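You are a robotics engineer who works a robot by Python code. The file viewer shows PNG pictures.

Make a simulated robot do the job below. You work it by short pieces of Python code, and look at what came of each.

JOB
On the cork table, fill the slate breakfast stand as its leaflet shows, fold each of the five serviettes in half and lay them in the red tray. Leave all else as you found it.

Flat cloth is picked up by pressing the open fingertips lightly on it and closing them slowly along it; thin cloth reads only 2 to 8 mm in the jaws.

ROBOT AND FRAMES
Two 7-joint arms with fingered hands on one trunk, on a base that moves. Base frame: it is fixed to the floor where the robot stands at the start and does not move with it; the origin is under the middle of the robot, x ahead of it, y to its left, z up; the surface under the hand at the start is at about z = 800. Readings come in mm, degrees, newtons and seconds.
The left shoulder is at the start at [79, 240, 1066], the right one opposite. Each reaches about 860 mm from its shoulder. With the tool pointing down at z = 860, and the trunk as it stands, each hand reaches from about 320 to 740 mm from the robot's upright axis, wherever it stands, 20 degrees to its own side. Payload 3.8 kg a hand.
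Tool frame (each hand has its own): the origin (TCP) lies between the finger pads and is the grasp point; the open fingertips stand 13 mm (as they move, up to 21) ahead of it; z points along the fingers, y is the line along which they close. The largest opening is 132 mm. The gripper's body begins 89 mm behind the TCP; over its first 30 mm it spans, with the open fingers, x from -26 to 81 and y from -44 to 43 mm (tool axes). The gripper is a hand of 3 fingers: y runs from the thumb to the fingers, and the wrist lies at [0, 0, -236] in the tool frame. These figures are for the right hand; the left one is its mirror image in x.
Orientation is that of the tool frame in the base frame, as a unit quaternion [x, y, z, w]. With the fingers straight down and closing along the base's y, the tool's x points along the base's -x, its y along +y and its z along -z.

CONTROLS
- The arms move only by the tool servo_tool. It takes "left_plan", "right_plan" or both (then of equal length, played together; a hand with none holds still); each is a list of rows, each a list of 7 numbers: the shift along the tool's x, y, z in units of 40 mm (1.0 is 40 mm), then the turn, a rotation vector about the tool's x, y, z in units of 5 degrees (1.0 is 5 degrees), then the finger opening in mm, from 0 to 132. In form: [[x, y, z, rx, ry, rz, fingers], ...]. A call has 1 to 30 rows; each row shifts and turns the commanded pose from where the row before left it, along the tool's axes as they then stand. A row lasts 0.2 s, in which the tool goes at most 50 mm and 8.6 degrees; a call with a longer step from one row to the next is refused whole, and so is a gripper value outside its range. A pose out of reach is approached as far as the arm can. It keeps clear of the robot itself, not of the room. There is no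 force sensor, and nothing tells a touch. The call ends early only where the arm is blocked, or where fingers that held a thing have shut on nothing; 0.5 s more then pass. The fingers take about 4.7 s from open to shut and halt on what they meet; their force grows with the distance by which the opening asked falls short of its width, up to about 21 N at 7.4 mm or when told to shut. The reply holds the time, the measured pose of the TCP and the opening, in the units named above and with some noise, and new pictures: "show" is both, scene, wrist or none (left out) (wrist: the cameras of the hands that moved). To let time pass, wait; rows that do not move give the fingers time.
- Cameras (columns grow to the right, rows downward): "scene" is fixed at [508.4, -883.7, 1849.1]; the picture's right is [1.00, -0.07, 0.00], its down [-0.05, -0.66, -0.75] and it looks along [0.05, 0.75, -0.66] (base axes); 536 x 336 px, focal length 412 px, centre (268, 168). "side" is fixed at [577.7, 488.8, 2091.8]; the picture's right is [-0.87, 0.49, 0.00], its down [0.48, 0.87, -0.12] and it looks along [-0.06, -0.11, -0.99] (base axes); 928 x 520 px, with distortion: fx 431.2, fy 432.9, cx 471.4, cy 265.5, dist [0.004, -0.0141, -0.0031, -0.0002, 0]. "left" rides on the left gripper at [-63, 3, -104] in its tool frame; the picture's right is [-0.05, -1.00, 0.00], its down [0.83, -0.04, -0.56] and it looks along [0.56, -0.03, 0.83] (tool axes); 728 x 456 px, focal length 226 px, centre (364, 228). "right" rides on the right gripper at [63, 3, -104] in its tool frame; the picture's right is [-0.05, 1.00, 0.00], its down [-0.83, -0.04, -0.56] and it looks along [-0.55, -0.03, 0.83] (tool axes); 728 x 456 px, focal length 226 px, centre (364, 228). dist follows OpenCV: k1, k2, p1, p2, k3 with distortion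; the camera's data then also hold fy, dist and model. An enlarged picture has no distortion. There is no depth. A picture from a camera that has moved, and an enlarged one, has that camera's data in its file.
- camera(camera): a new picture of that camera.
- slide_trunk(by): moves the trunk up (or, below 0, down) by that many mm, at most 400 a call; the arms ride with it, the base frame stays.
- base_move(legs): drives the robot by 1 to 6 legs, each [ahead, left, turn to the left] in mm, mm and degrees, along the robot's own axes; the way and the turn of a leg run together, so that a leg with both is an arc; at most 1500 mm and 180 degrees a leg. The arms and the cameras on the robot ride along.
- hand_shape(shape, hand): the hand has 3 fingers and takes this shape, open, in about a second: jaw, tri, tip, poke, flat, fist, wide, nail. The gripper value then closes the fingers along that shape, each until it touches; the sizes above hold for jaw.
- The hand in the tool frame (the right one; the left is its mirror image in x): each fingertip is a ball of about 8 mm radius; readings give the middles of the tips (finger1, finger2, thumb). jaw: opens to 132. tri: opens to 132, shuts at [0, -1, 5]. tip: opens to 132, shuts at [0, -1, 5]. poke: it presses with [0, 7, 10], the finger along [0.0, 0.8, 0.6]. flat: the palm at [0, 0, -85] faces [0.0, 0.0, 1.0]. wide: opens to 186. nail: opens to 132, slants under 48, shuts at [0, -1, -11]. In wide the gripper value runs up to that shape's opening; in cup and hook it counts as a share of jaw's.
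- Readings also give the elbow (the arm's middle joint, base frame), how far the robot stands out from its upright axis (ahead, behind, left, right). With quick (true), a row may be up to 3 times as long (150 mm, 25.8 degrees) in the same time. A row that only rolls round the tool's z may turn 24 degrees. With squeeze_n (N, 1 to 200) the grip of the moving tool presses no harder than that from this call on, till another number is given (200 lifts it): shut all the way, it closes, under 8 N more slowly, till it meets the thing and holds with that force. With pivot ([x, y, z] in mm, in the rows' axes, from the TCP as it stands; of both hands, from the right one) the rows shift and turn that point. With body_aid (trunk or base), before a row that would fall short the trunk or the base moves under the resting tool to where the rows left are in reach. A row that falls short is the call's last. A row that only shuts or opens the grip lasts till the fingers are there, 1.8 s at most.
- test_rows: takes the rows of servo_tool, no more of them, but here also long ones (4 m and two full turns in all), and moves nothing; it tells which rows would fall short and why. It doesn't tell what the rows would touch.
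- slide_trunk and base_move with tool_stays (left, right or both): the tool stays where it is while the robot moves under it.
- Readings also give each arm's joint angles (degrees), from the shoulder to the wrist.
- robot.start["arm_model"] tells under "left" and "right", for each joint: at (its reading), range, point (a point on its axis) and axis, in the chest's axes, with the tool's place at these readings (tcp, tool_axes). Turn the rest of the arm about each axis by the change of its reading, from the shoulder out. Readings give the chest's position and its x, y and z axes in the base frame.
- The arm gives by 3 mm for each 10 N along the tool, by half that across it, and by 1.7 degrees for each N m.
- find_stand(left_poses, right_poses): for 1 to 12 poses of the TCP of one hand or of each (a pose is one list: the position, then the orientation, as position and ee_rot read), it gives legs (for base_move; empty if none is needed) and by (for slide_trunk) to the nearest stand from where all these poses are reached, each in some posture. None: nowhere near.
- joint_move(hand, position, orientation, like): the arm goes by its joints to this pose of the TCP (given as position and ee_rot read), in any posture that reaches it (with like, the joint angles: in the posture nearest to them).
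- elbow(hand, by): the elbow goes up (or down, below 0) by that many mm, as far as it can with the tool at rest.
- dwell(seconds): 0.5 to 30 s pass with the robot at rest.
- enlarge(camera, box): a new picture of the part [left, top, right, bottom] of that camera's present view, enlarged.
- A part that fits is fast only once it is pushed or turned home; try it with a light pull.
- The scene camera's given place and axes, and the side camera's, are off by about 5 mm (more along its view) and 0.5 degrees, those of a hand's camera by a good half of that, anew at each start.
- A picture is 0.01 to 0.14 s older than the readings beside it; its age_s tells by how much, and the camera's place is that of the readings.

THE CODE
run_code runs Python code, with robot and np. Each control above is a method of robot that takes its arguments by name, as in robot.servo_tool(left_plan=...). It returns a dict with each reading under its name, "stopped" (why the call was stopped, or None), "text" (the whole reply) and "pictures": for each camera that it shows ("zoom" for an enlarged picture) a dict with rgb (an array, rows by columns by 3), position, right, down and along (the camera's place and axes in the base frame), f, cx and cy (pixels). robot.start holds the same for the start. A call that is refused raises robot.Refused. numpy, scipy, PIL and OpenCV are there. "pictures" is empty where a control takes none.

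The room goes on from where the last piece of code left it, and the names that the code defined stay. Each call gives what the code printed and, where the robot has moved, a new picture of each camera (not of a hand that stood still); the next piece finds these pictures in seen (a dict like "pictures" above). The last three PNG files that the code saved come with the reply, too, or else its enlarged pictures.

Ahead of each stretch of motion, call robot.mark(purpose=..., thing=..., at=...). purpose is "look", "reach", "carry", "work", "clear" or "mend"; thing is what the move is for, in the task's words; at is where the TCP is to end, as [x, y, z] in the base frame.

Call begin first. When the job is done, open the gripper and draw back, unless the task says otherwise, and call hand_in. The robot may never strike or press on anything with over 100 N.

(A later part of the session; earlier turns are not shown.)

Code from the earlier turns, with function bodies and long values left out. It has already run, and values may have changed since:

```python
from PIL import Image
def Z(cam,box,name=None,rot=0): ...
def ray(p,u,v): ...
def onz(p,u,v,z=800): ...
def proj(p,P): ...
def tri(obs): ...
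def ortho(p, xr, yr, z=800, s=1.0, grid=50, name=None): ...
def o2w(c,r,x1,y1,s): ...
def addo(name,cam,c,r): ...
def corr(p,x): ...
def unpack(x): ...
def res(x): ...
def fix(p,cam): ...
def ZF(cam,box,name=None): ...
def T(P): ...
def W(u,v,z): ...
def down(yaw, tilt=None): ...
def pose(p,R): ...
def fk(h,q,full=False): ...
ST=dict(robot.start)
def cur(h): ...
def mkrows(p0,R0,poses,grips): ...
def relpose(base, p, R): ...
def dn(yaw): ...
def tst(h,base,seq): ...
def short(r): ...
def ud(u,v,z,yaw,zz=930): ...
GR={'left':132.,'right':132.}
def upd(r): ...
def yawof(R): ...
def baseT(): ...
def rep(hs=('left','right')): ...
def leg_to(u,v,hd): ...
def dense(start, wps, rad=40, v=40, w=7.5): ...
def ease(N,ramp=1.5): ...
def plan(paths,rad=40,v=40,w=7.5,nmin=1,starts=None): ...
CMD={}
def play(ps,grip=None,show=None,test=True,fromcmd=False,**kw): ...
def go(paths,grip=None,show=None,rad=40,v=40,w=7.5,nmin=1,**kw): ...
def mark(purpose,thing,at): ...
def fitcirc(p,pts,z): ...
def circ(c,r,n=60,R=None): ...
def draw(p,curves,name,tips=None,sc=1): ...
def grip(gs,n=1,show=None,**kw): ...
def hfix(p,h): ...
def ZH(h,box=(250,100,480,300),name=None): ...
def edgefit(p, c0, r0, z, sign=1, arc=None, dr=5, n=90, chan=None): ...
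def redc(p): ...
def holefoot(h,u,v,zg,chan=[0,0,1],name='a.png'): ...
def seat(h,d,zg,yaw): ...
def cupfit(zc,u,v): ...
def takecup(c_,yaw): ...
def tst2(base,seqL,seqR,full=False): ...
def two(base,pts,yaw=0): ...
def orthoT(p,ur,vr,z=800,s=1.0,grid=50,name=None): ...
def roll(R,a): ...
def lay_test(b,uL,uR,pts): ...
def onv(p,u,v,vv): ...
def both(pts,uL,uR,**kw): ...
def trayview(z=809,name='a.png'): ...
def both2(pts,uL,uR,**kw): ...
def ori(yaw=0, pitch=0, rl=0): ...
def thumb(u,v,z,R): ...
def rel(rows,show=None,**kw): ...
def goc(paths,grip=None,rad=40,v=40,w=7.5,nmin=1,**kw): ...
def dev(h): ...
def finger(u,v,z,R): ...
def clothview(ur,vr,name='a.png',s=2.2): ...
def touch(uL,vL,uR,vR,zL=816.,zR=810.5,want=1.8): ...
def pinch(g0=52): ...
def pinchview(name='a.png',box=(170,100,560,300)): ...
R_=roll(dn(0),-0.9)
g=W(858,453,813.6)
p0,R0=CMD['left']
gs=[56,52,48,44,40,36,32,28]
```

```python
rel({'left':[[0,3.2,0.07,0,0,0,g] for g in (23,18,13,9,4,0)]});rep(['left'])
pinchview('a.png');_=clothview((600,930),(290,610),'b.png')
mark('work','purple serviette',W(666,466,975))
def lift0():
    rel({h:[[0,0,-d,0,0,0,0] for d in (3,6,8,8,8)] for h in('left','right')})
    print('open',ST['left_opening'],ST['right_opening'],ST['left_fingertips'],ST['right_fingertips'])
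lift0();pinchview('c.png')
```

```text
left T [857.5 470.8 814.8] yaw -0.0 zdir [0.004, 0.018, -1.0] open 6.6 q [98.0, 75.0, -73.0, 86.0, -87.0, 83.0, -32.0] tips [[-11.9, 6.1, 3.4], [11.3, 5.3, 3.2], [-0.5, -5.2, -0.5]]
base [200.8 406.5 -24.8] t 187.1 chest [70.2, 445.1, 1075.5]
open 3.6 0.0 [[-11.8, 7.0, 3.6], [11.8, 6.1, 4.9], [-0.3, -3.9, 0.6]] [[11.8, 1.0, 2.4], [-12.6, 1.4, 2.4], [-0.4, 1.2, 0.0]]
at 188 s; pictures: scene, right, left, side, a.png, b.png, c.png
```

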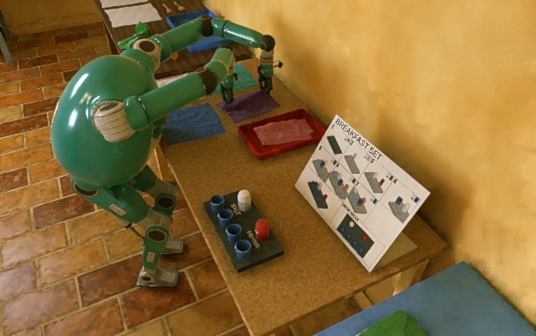

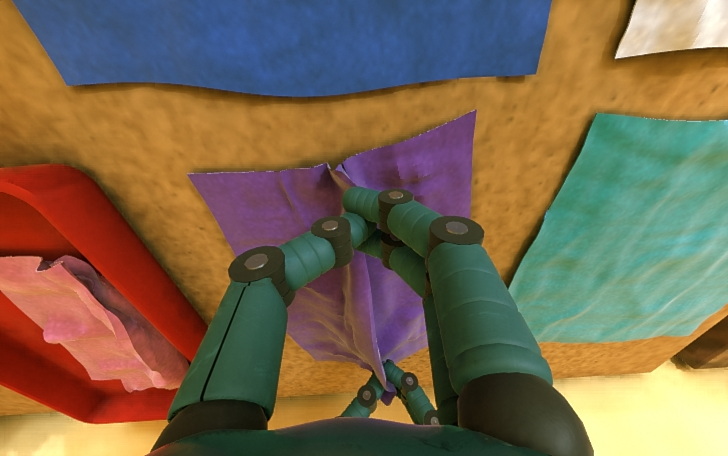

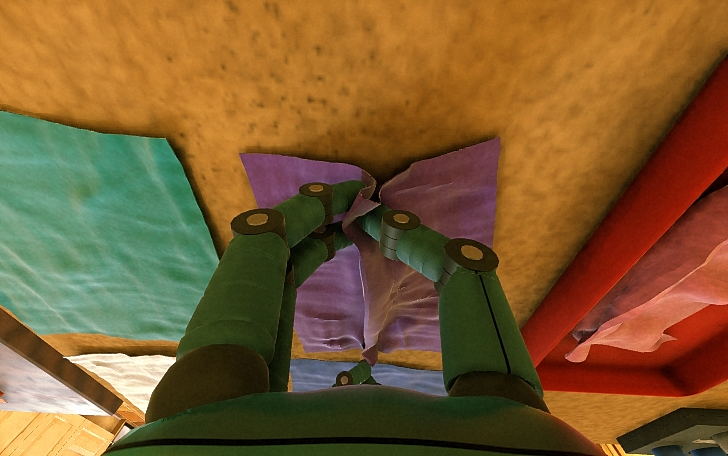

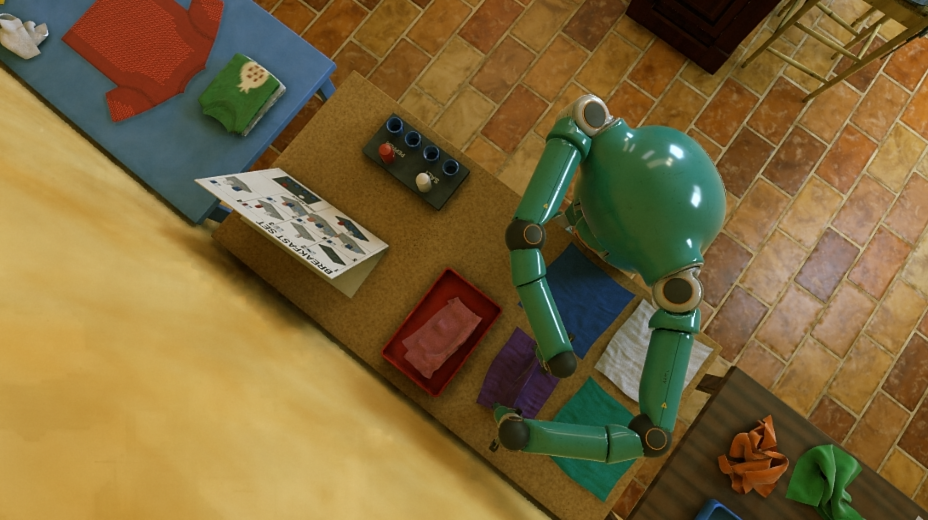

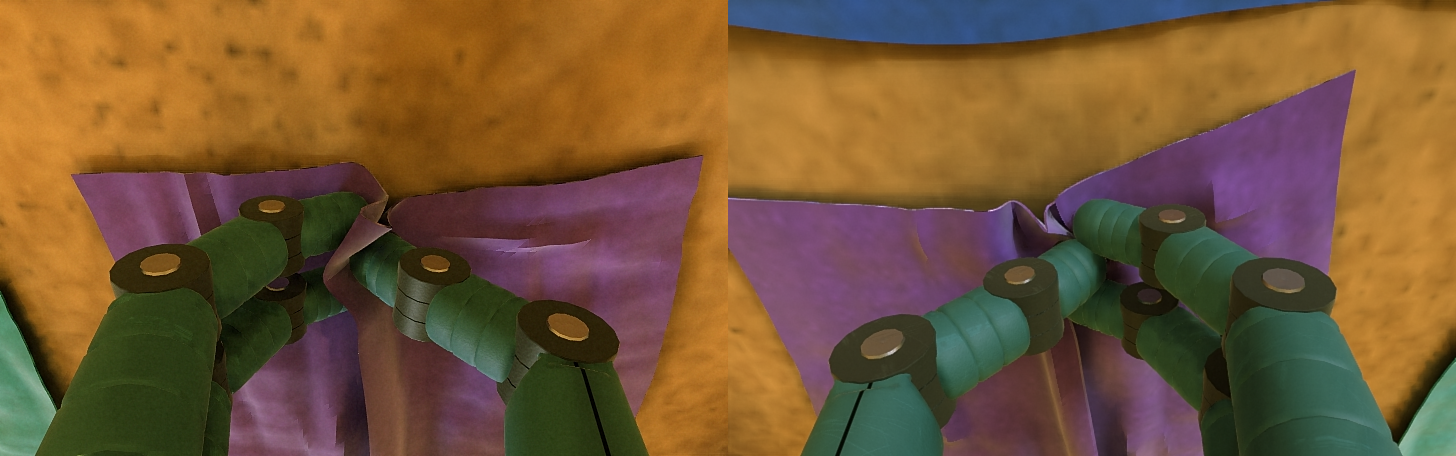

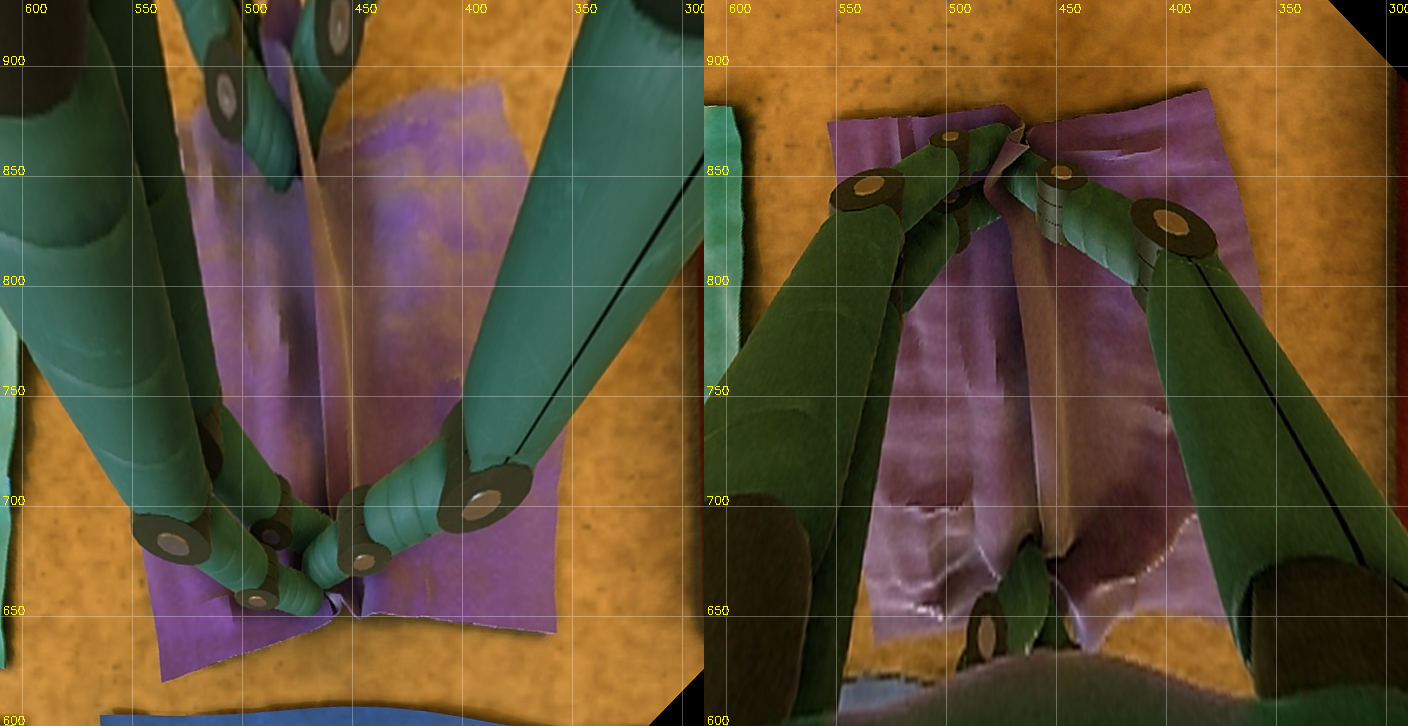

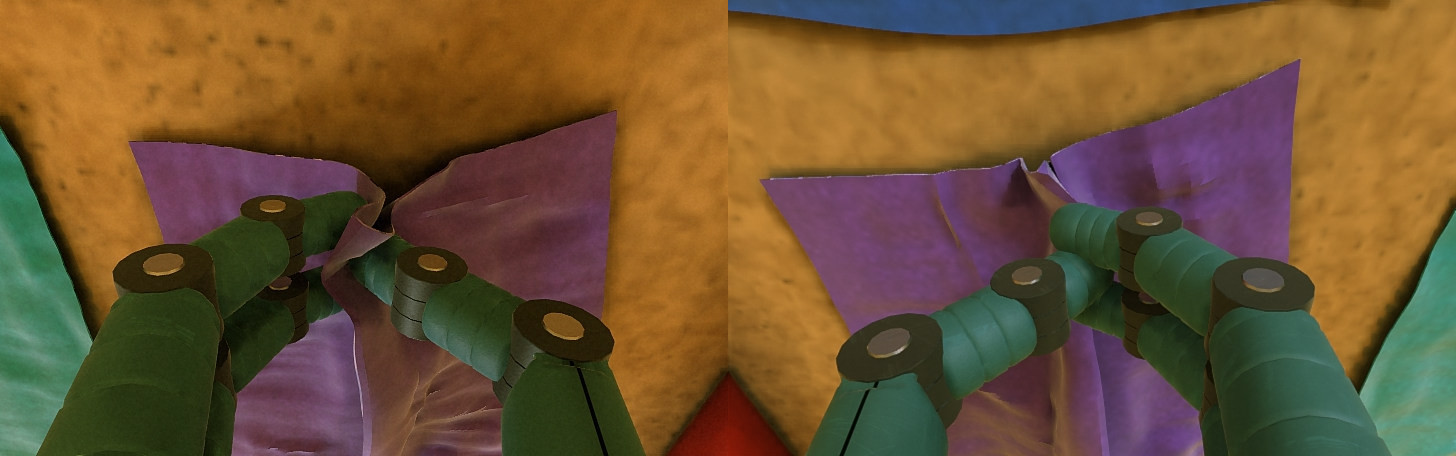

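```python
mark('mend','purple serviette',W(672,458,811))
goc({'right':[(W(672,459,842),roll(dn(0),-0.5))]},grip={'right':40},nmin=7)
rep(['right'])
a=ZH('right',(170,80,560,330),'a.png');pR,pL=clothview((600,930),(290,610),'b.png')
```

```text
right T [672.  459.7 842.5] yaw -0.2 zdir [-0.002, 0.011, -1.0] open 40.0 q [131.0, -4.0, -86.0, 54.0, 105.0, -81.0, -31.0] tips [[11.7, 27.4, 5.2], [-12.2, 28.4, 5.3], [-0.2, -29.4, 3.8]]
base [200.8 406.5 -24.8] t 190.7 chest [70.6, 445.6, 1075.4]
at 191 s; pictures: scene, right, side, a.png, b.png
```

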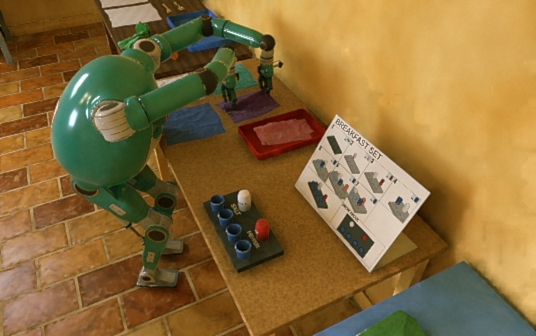

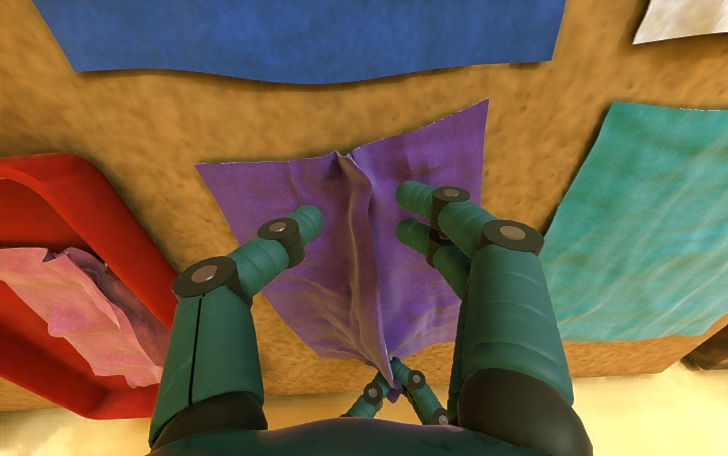

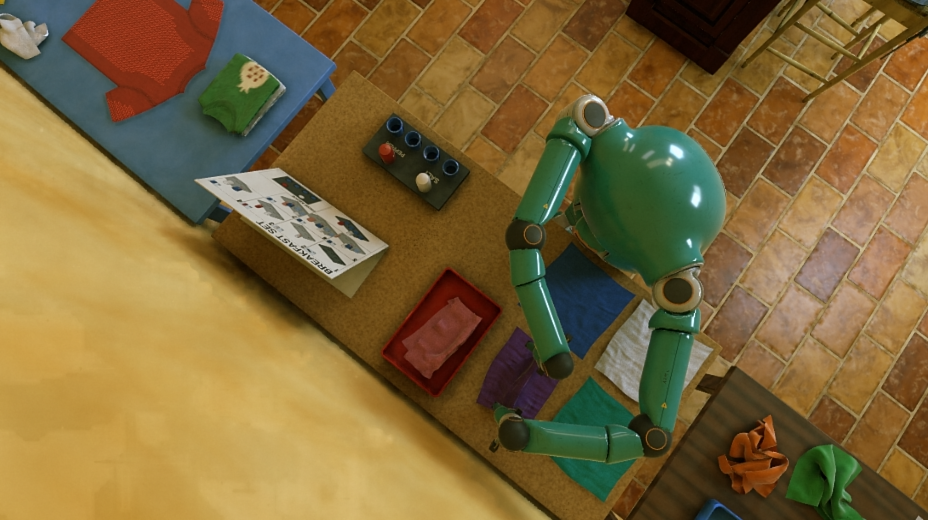

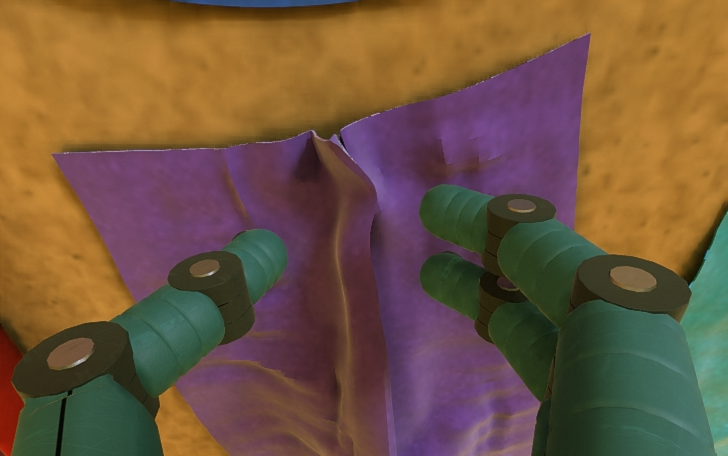

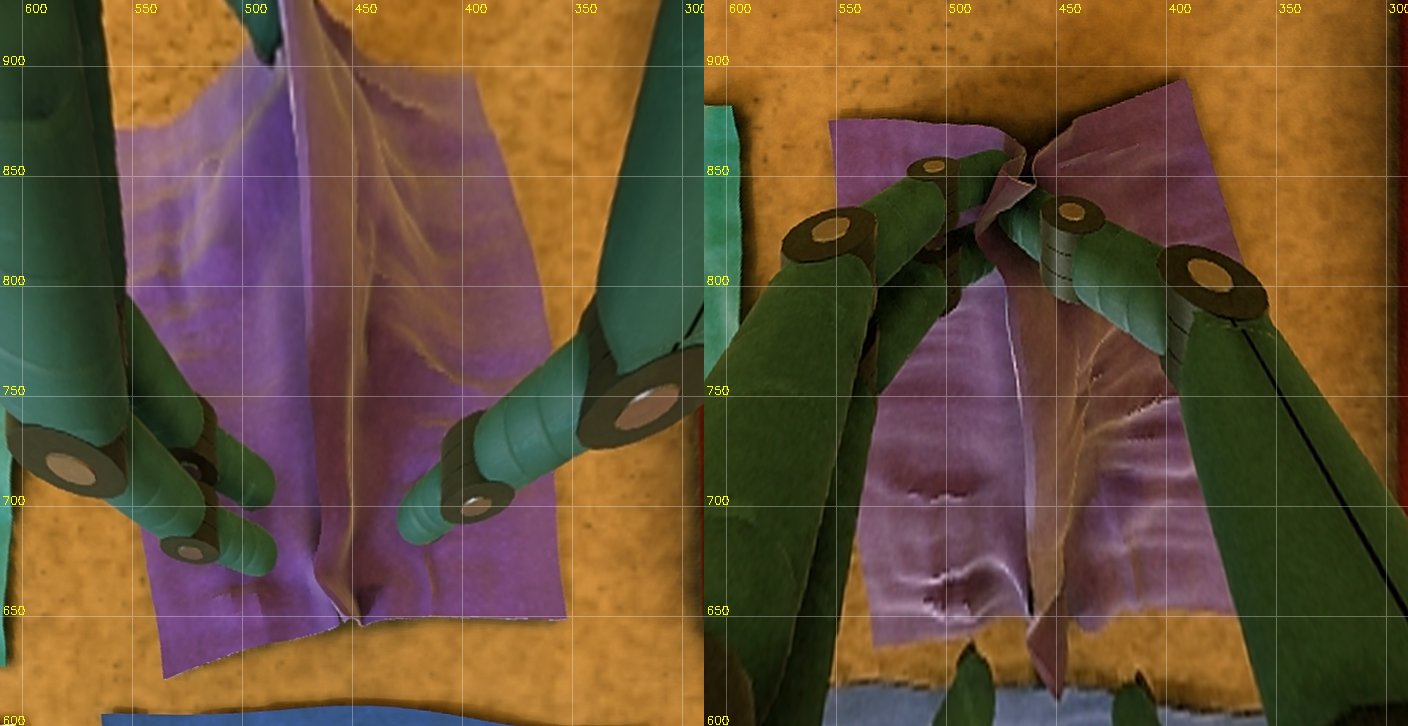

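```python
R_=roll(dn(0),-0.5)
goc({'right':[(W(673,458,813),R_)]},grip={'right':34},v=10)
rel({'right':[[0,0,0,0,0,0,g] for g in (24,14,7,0)]},squeeze_n=20);rep(['right'])
rel({'right':[[0,0,-d,0,0,0,0] for d in (3,6,8,8,8)]});rep(['right'])
pinchview('c.png')
```

```text
right T [673.6 458.7 813.6] yaw -0.2 zdir [0.0, 0.012, -1.0] open 8.2 q [128.0, -5.0, -88.0, 53.0, 102.0, -79.0, -31.0] tips [[12.3, 8.8, 3.1], [-12.4, 7.7, 3.2], [0.5, -5.4, -0.4]]
base [200.8 406.5 -24.8] t 193.7 chest [70.6, 445.6, 1075.4]
right T [673.3 458.3 846.2] yaw -0.2 zdir [-0.002, 0.011, -1.0] open 4.0 q [132.0, -3.0, -87.0, 54.0, 106.0, -81.0, -31.0] tips [[11.3, 8.9, 3.8], [-11.4, 6.0, 4.1], [-0.5, -4.7, 1.3]]
base [200.8 406.5 -24.8] t 195.2 chest [70.7, 445.4, 1075.2]
at 195 s; pictures: scene, right, side, c.png
```

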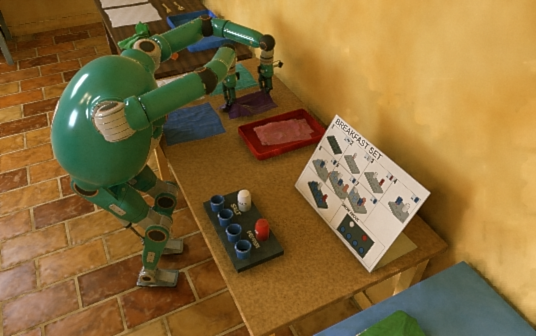

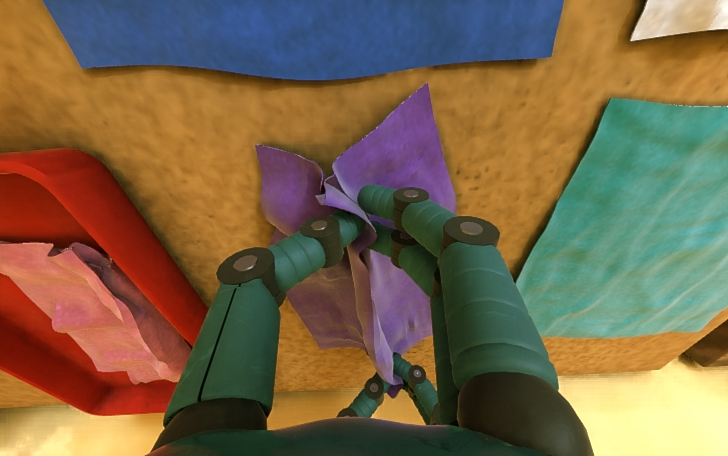

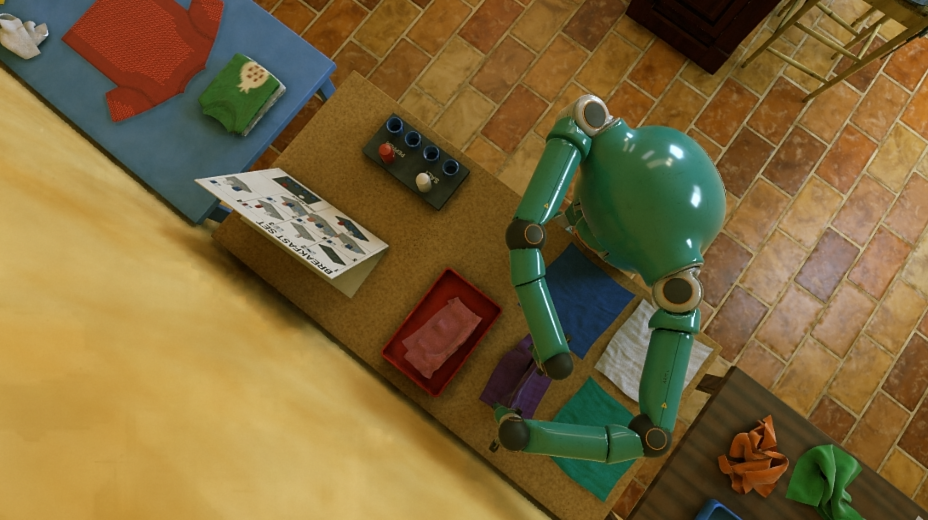

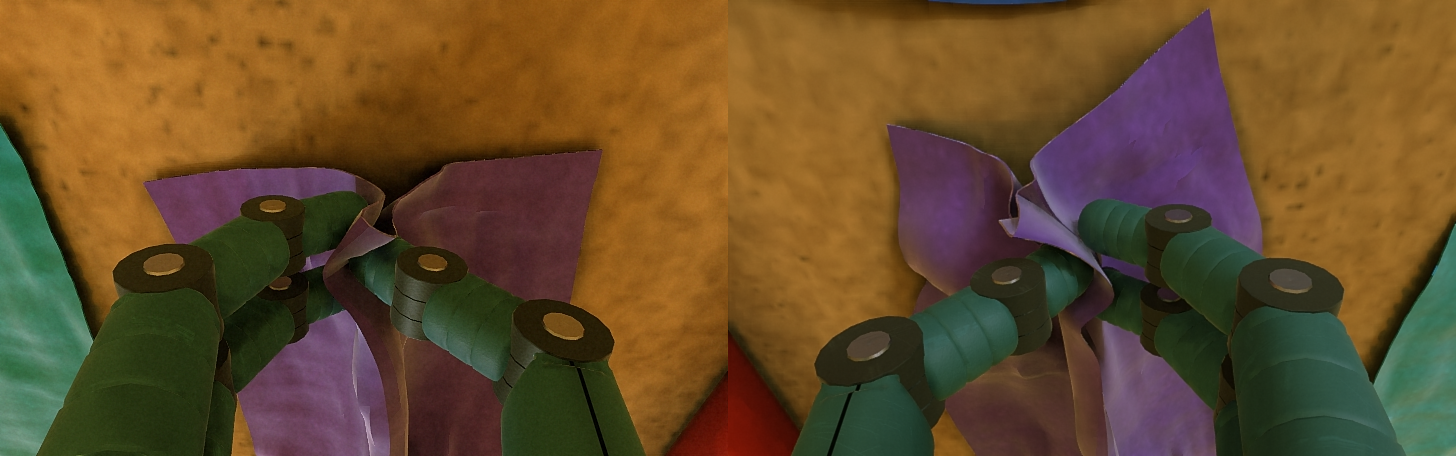

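```python
mark('work','purple serviette',W(699,440,945))
pl,pr=CMD['left'][0],CMD['right'][0]
R_=roll(dn(0),-8)
go({'left':[(W(860,466,925),dn(0)),(W(882,442,948),R_)],'right':[(W(676,461,925),dn(0)),(W(699,442,945),R_)]},v=20,rad=25)
print(ST['left_opening'],ST['right_opening'])
assert ST['left_opening']>.8 and ST['right_opening']>.8
mark('carry','purple serviette',W(699,150,845))
r=upd(robot.base_move(legs=[leg_to(198,283,-25)]));rep()
sa=ZF('scene',[235,70,315,130],'a.png');pinchview('b.png',(220,80,510,330))
```

```text
3.6 4.0
left T [880.5 316.  948.3] yaw -0.1 zdir [-0.001, 0.137, -0.991] open 3.6 q [113.0, 66.0, -72.0, 70.0, -88.0, 104.0, -36.0] tips [[-11.8, 7.0, 3.6], [11.8, 6.1, 4.9], [-0.3, -3.9, 0.6]]
right T [697.2 317.1 945.2] yaw 0.0 zdir [0.003, 0.138, -0.99] open 4.0 q [135.0, 3.0, -78.0, 51.0, 110.0, -86.0, -38.0] tips [[11.3, 8.9, 3.8], [-11.4, 6.0, 4.1], [-0.5, -4.7, 1.3]]
base [194.2 281.  -25.3] t 199.3 chest [115.1, 331.6, 1078.4]
at 199 s; pictures: scene, right, left, side, a.png, b.png
```

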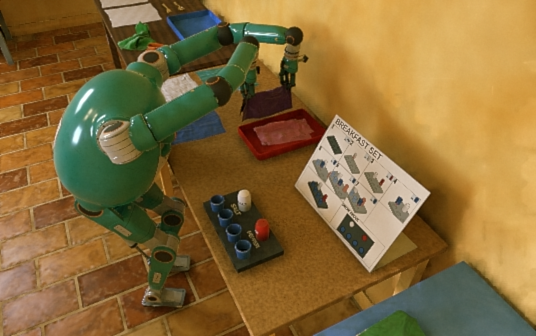

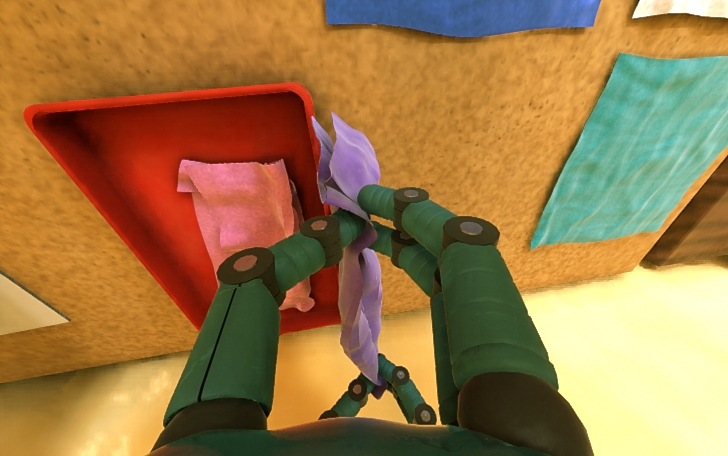

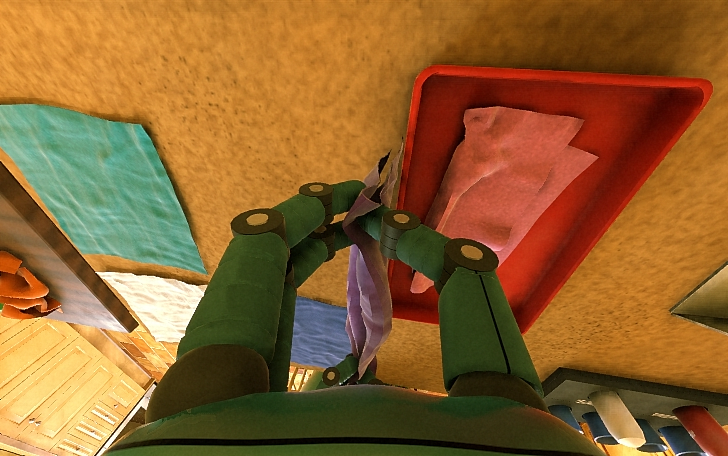

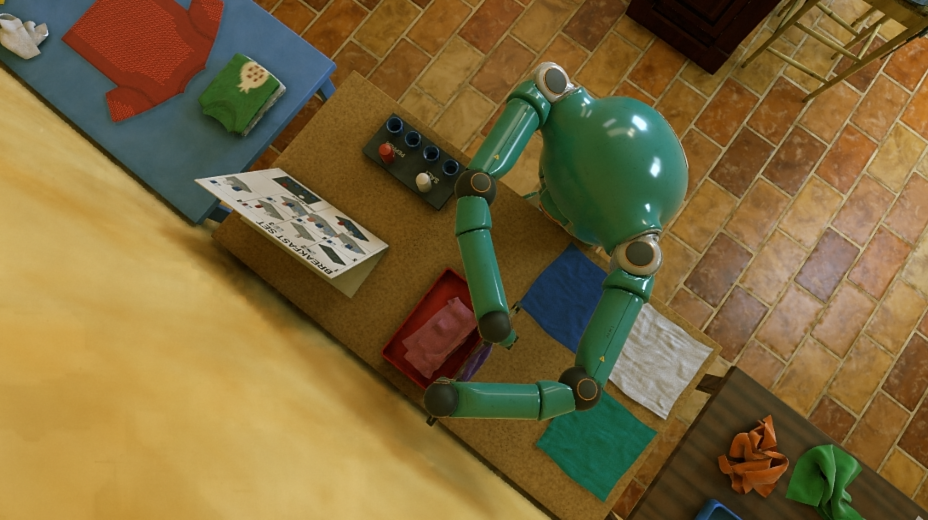

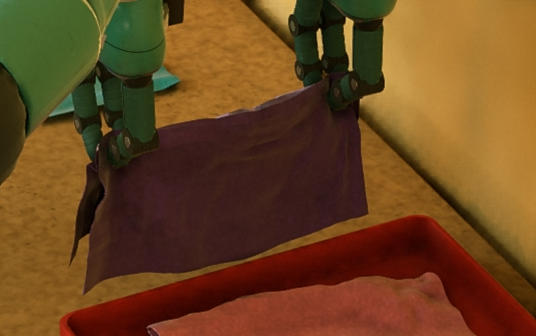

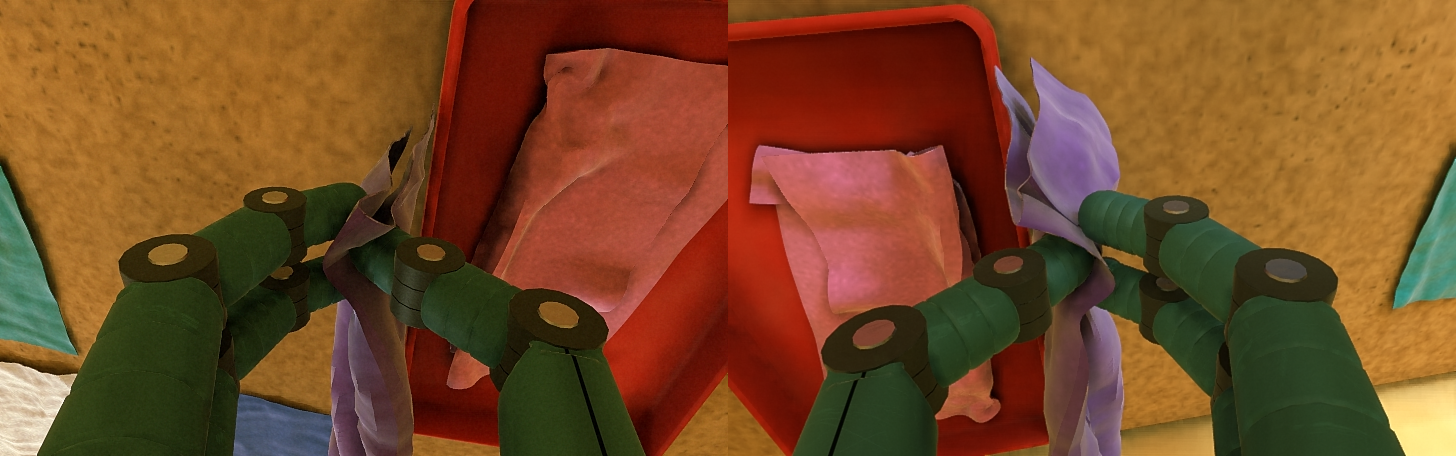

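```python
print(onv(sa,85,292,300),onv(sa,367,213,302),onv(sa,70,265,315))
def both3(pts,uL,uR,dzL=3,**kw):
    return go({'left':[(W(uL,v,z+dzL),roll(dn(0),a)) for v,z,a in pts],'right':[(W(uR,v,z),roll(dn(0),a)) for v,z,a in pts]},**kw)
both3([(324,918,-9),(258,903,-8),(205,873,-6),(160,847,-4)],886,703,v=16,rad=18)
rep();trayview(815);pinchview('b.png',(200,80,600,330))
```

```text
[666.4 300.  836.5] [908.6 302.  834.1] [661.5 315.  853.1]
left T [885.8 160.2 849.9] yaw 0.1 zdir [0.003, 0.069, -0.998] open 3.6 q [111.0, 39.0, -73.0, 44.0, -92.0, 93.0, -36.0] tips [[-11.8, 7.0, 3.6], [11.8, 6.1, 4.9], [-0.3, -3.9, 0.6]]
right T [702.3 160.1 846.5] yaw 0.1 zdir [0.001, 0.075, -0.997] open 4.0 q [123.0, 23.0, -86.0, 72.0, 103.0, -78.0, -42.0] tips [[11.3, 8.9, 3.8], [-11.4, 6.0, 4.1], [-0.5, -4.7, 1.3]]
base [194.2 280.7 -25.3] t 203.6 chest [115.0, 331.7, 1078.4]
at 204 s; pictures: scene, right, left, side, a.png, b.png
```

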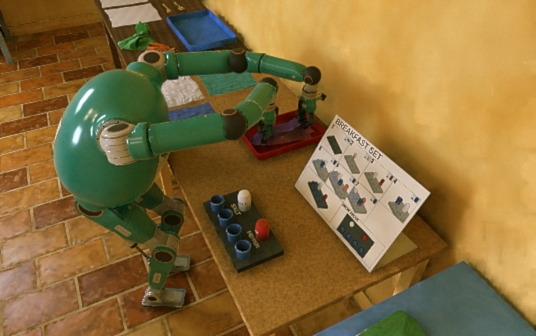

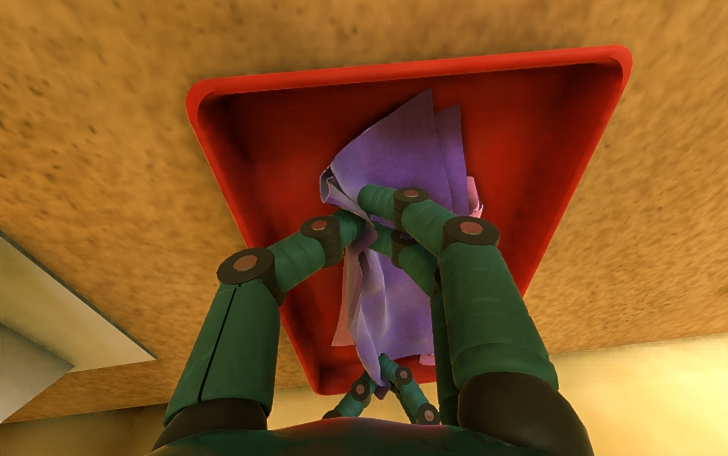

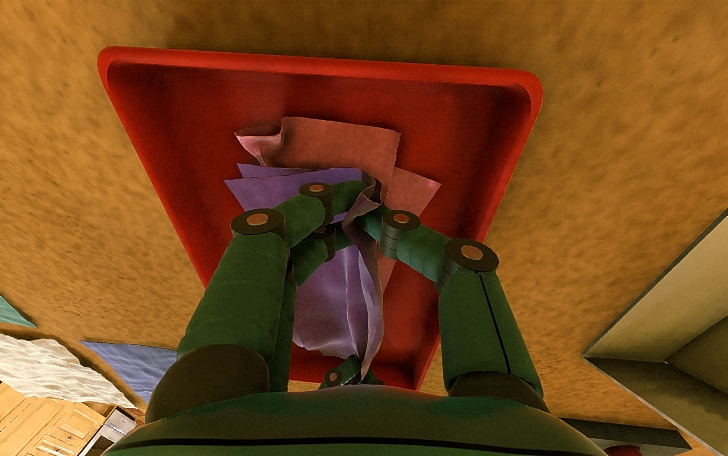

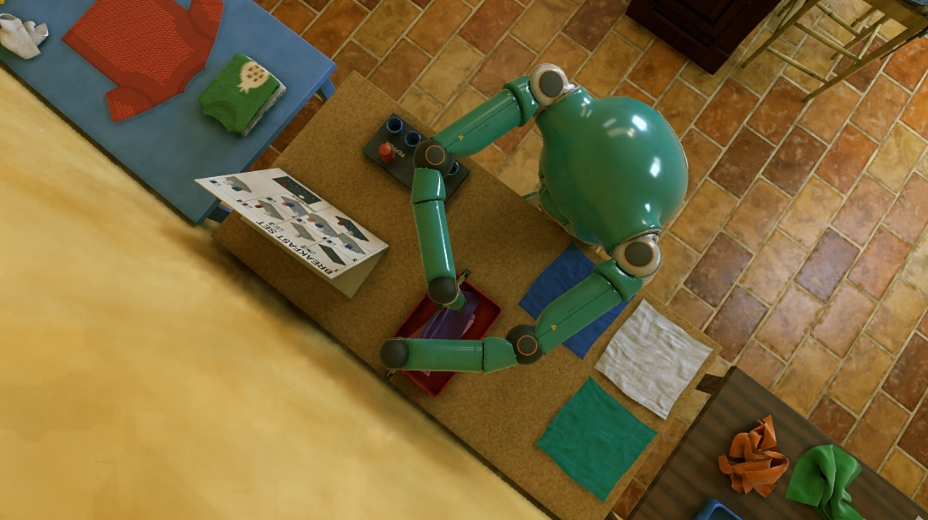

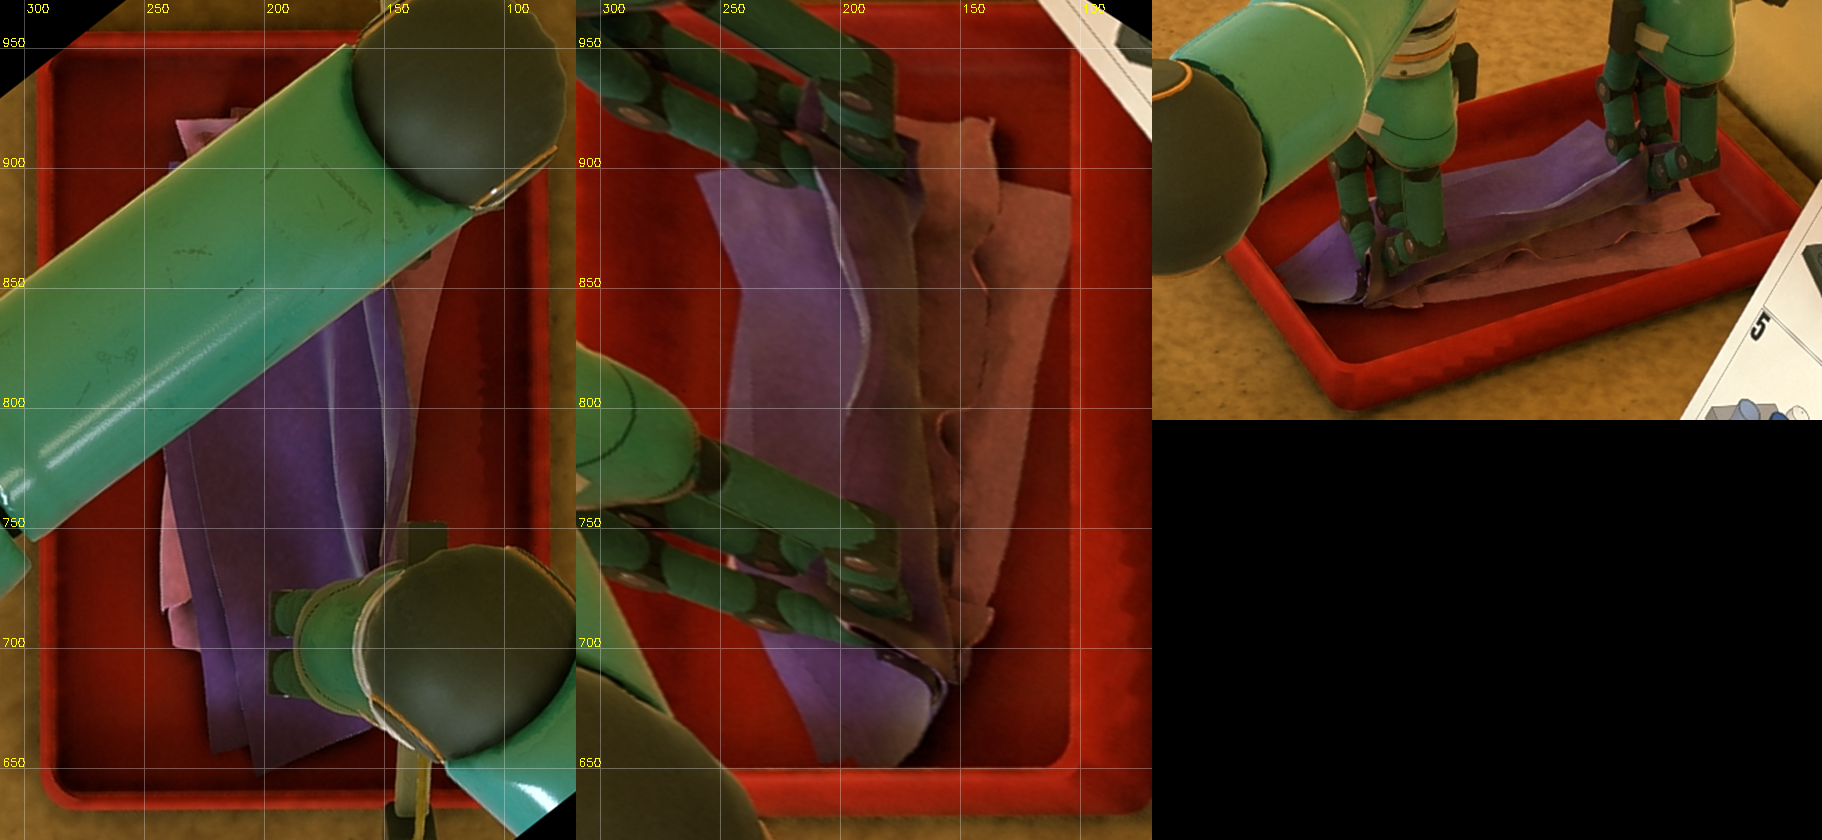

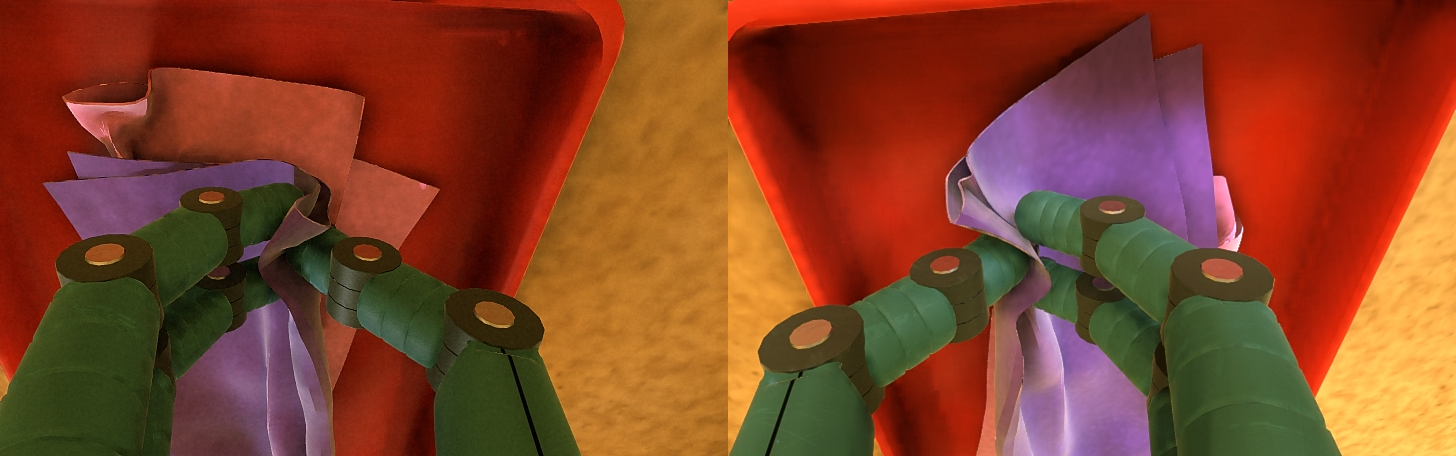

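```python
mark('clear','purple serviette',W(703,150,900))
rel({h:[[0,-2.5,-0.5,0,0,0,g] for g in (8,14,20,26,32,38)] for h in('left','right')})
trayview(815);pinchview('b.png',(200,80,600,330))
```

```text
at 205 s; pictures: scene, right, left, side, a.png, b.png
```

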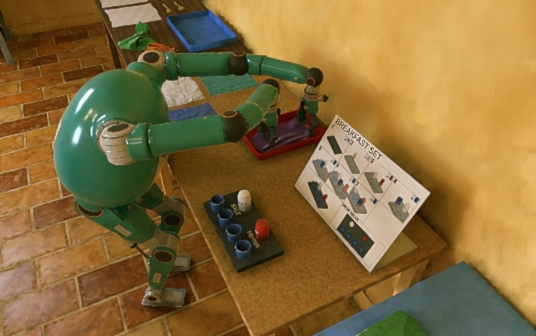

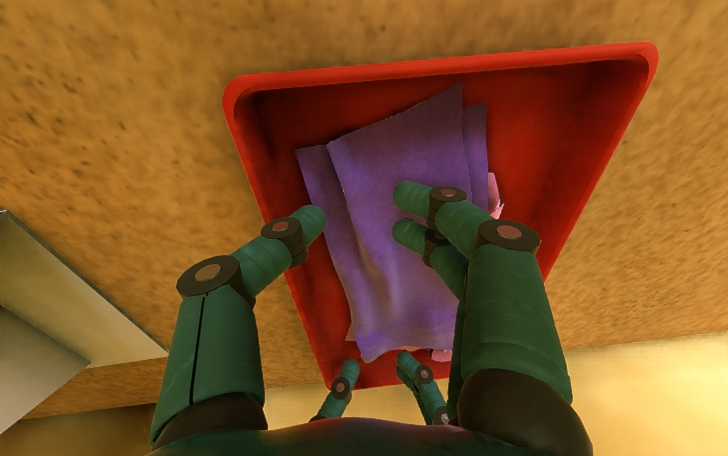

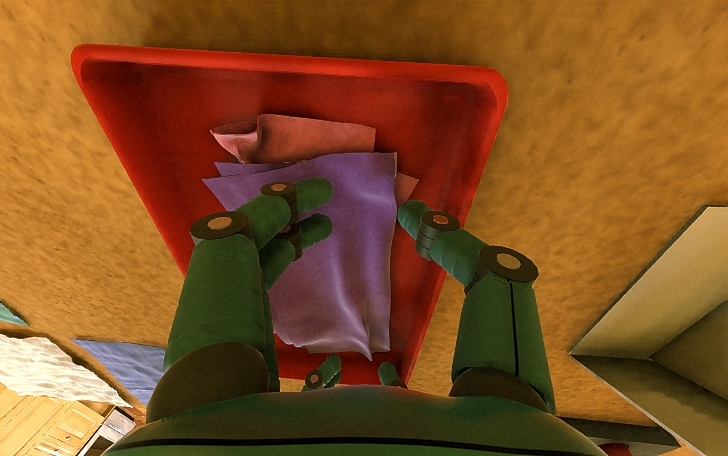

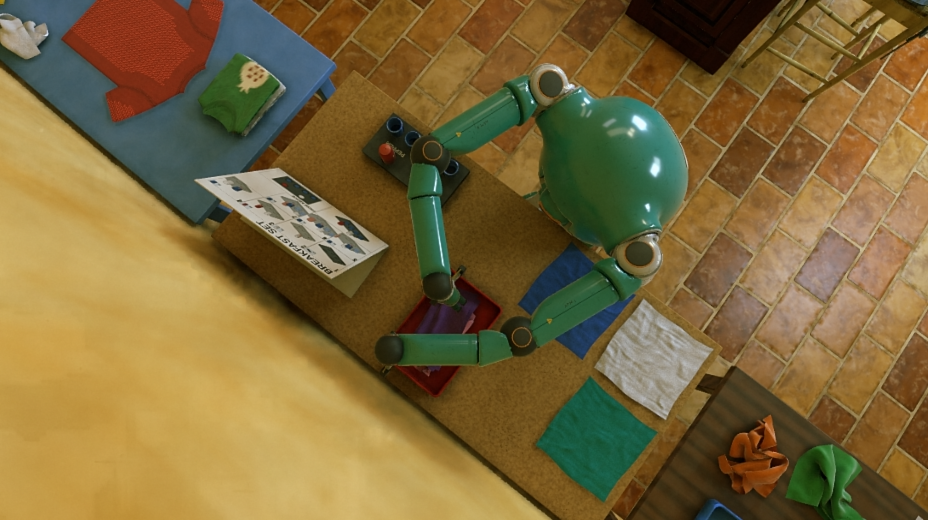

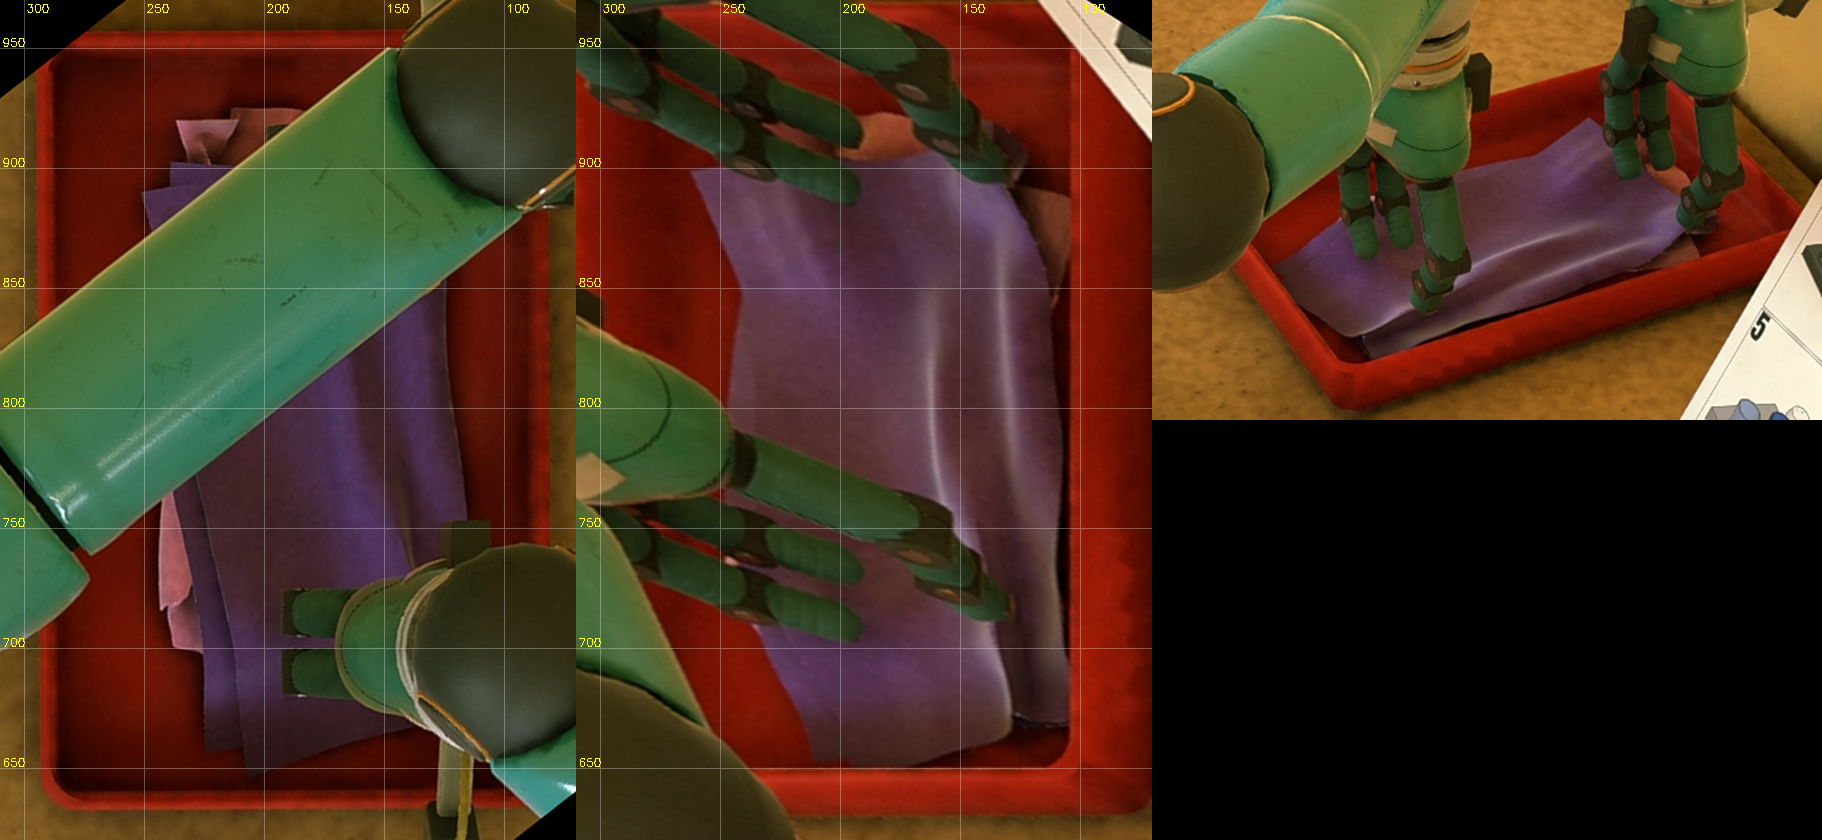

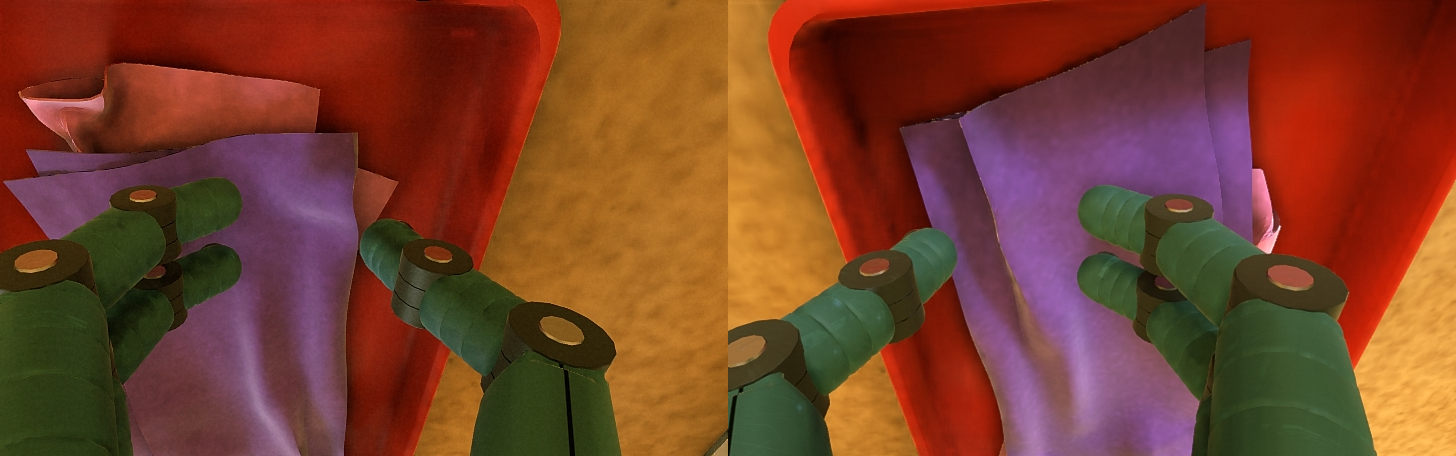

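```python
SG=(197,660,-25)
pl,Rl=relpose(SG,W(858,742,905),dn(0)); pr,Rr=relpose(SG,W(668,742,905),dn(0))
mark('clear','purple serviette',pr)
a,b=cur('left'),cur('right')
go({'left':[(a[0]+W(0,5,45),a[1],25),(pl,Rl)],'right':[(b[0]+W(0,5,45),b[1],25),(pr,Rr)]},grip={'left':60,'right':60},rad=25)
mark('reach','green serviette',W(668,742,811))
r=upd(robot.base_move(legs=[leg_to(*SG)]));rep()
trayview(815,name='b.png')
pR,pL=clothview((600,930),(570,890))
```

```text
STOPPED: stopped in leg 1: the robot was blocked (the scanner: something stands in the base's way); the commanded pose is now the measured one
left T [858.1 634.5 906. ] yaw -0.2 zdir [-0.004, 0.003, -1.0] open 59.4 q [102.0, 79.0, -66.0, 86.0, -84.0, 94.0, -34.0] tips [[-11.0, 38.0, 5.4], [12.2, 38.4, 4.4], [0.4, -39.1, 4.4]]
right T [667.4 636.  903.4] yaw -0.4 zdir [-0.001, -0.004, -1.0] open 58.8 q [136.0, -7.0, -80.0, 47.0, 106.0, -88.0, -32.0] tips [[12.1, 37.3, 4.5], [-12.4, 37.0, 4.7], [-0.3, -38.7, 4.0]]
base [198.8 556.  -25. ] t 214.6 chest [11.8, 586.6, 1077.6]
at 215 s; pictures: scene, right, left, side, b.png, a.png
```

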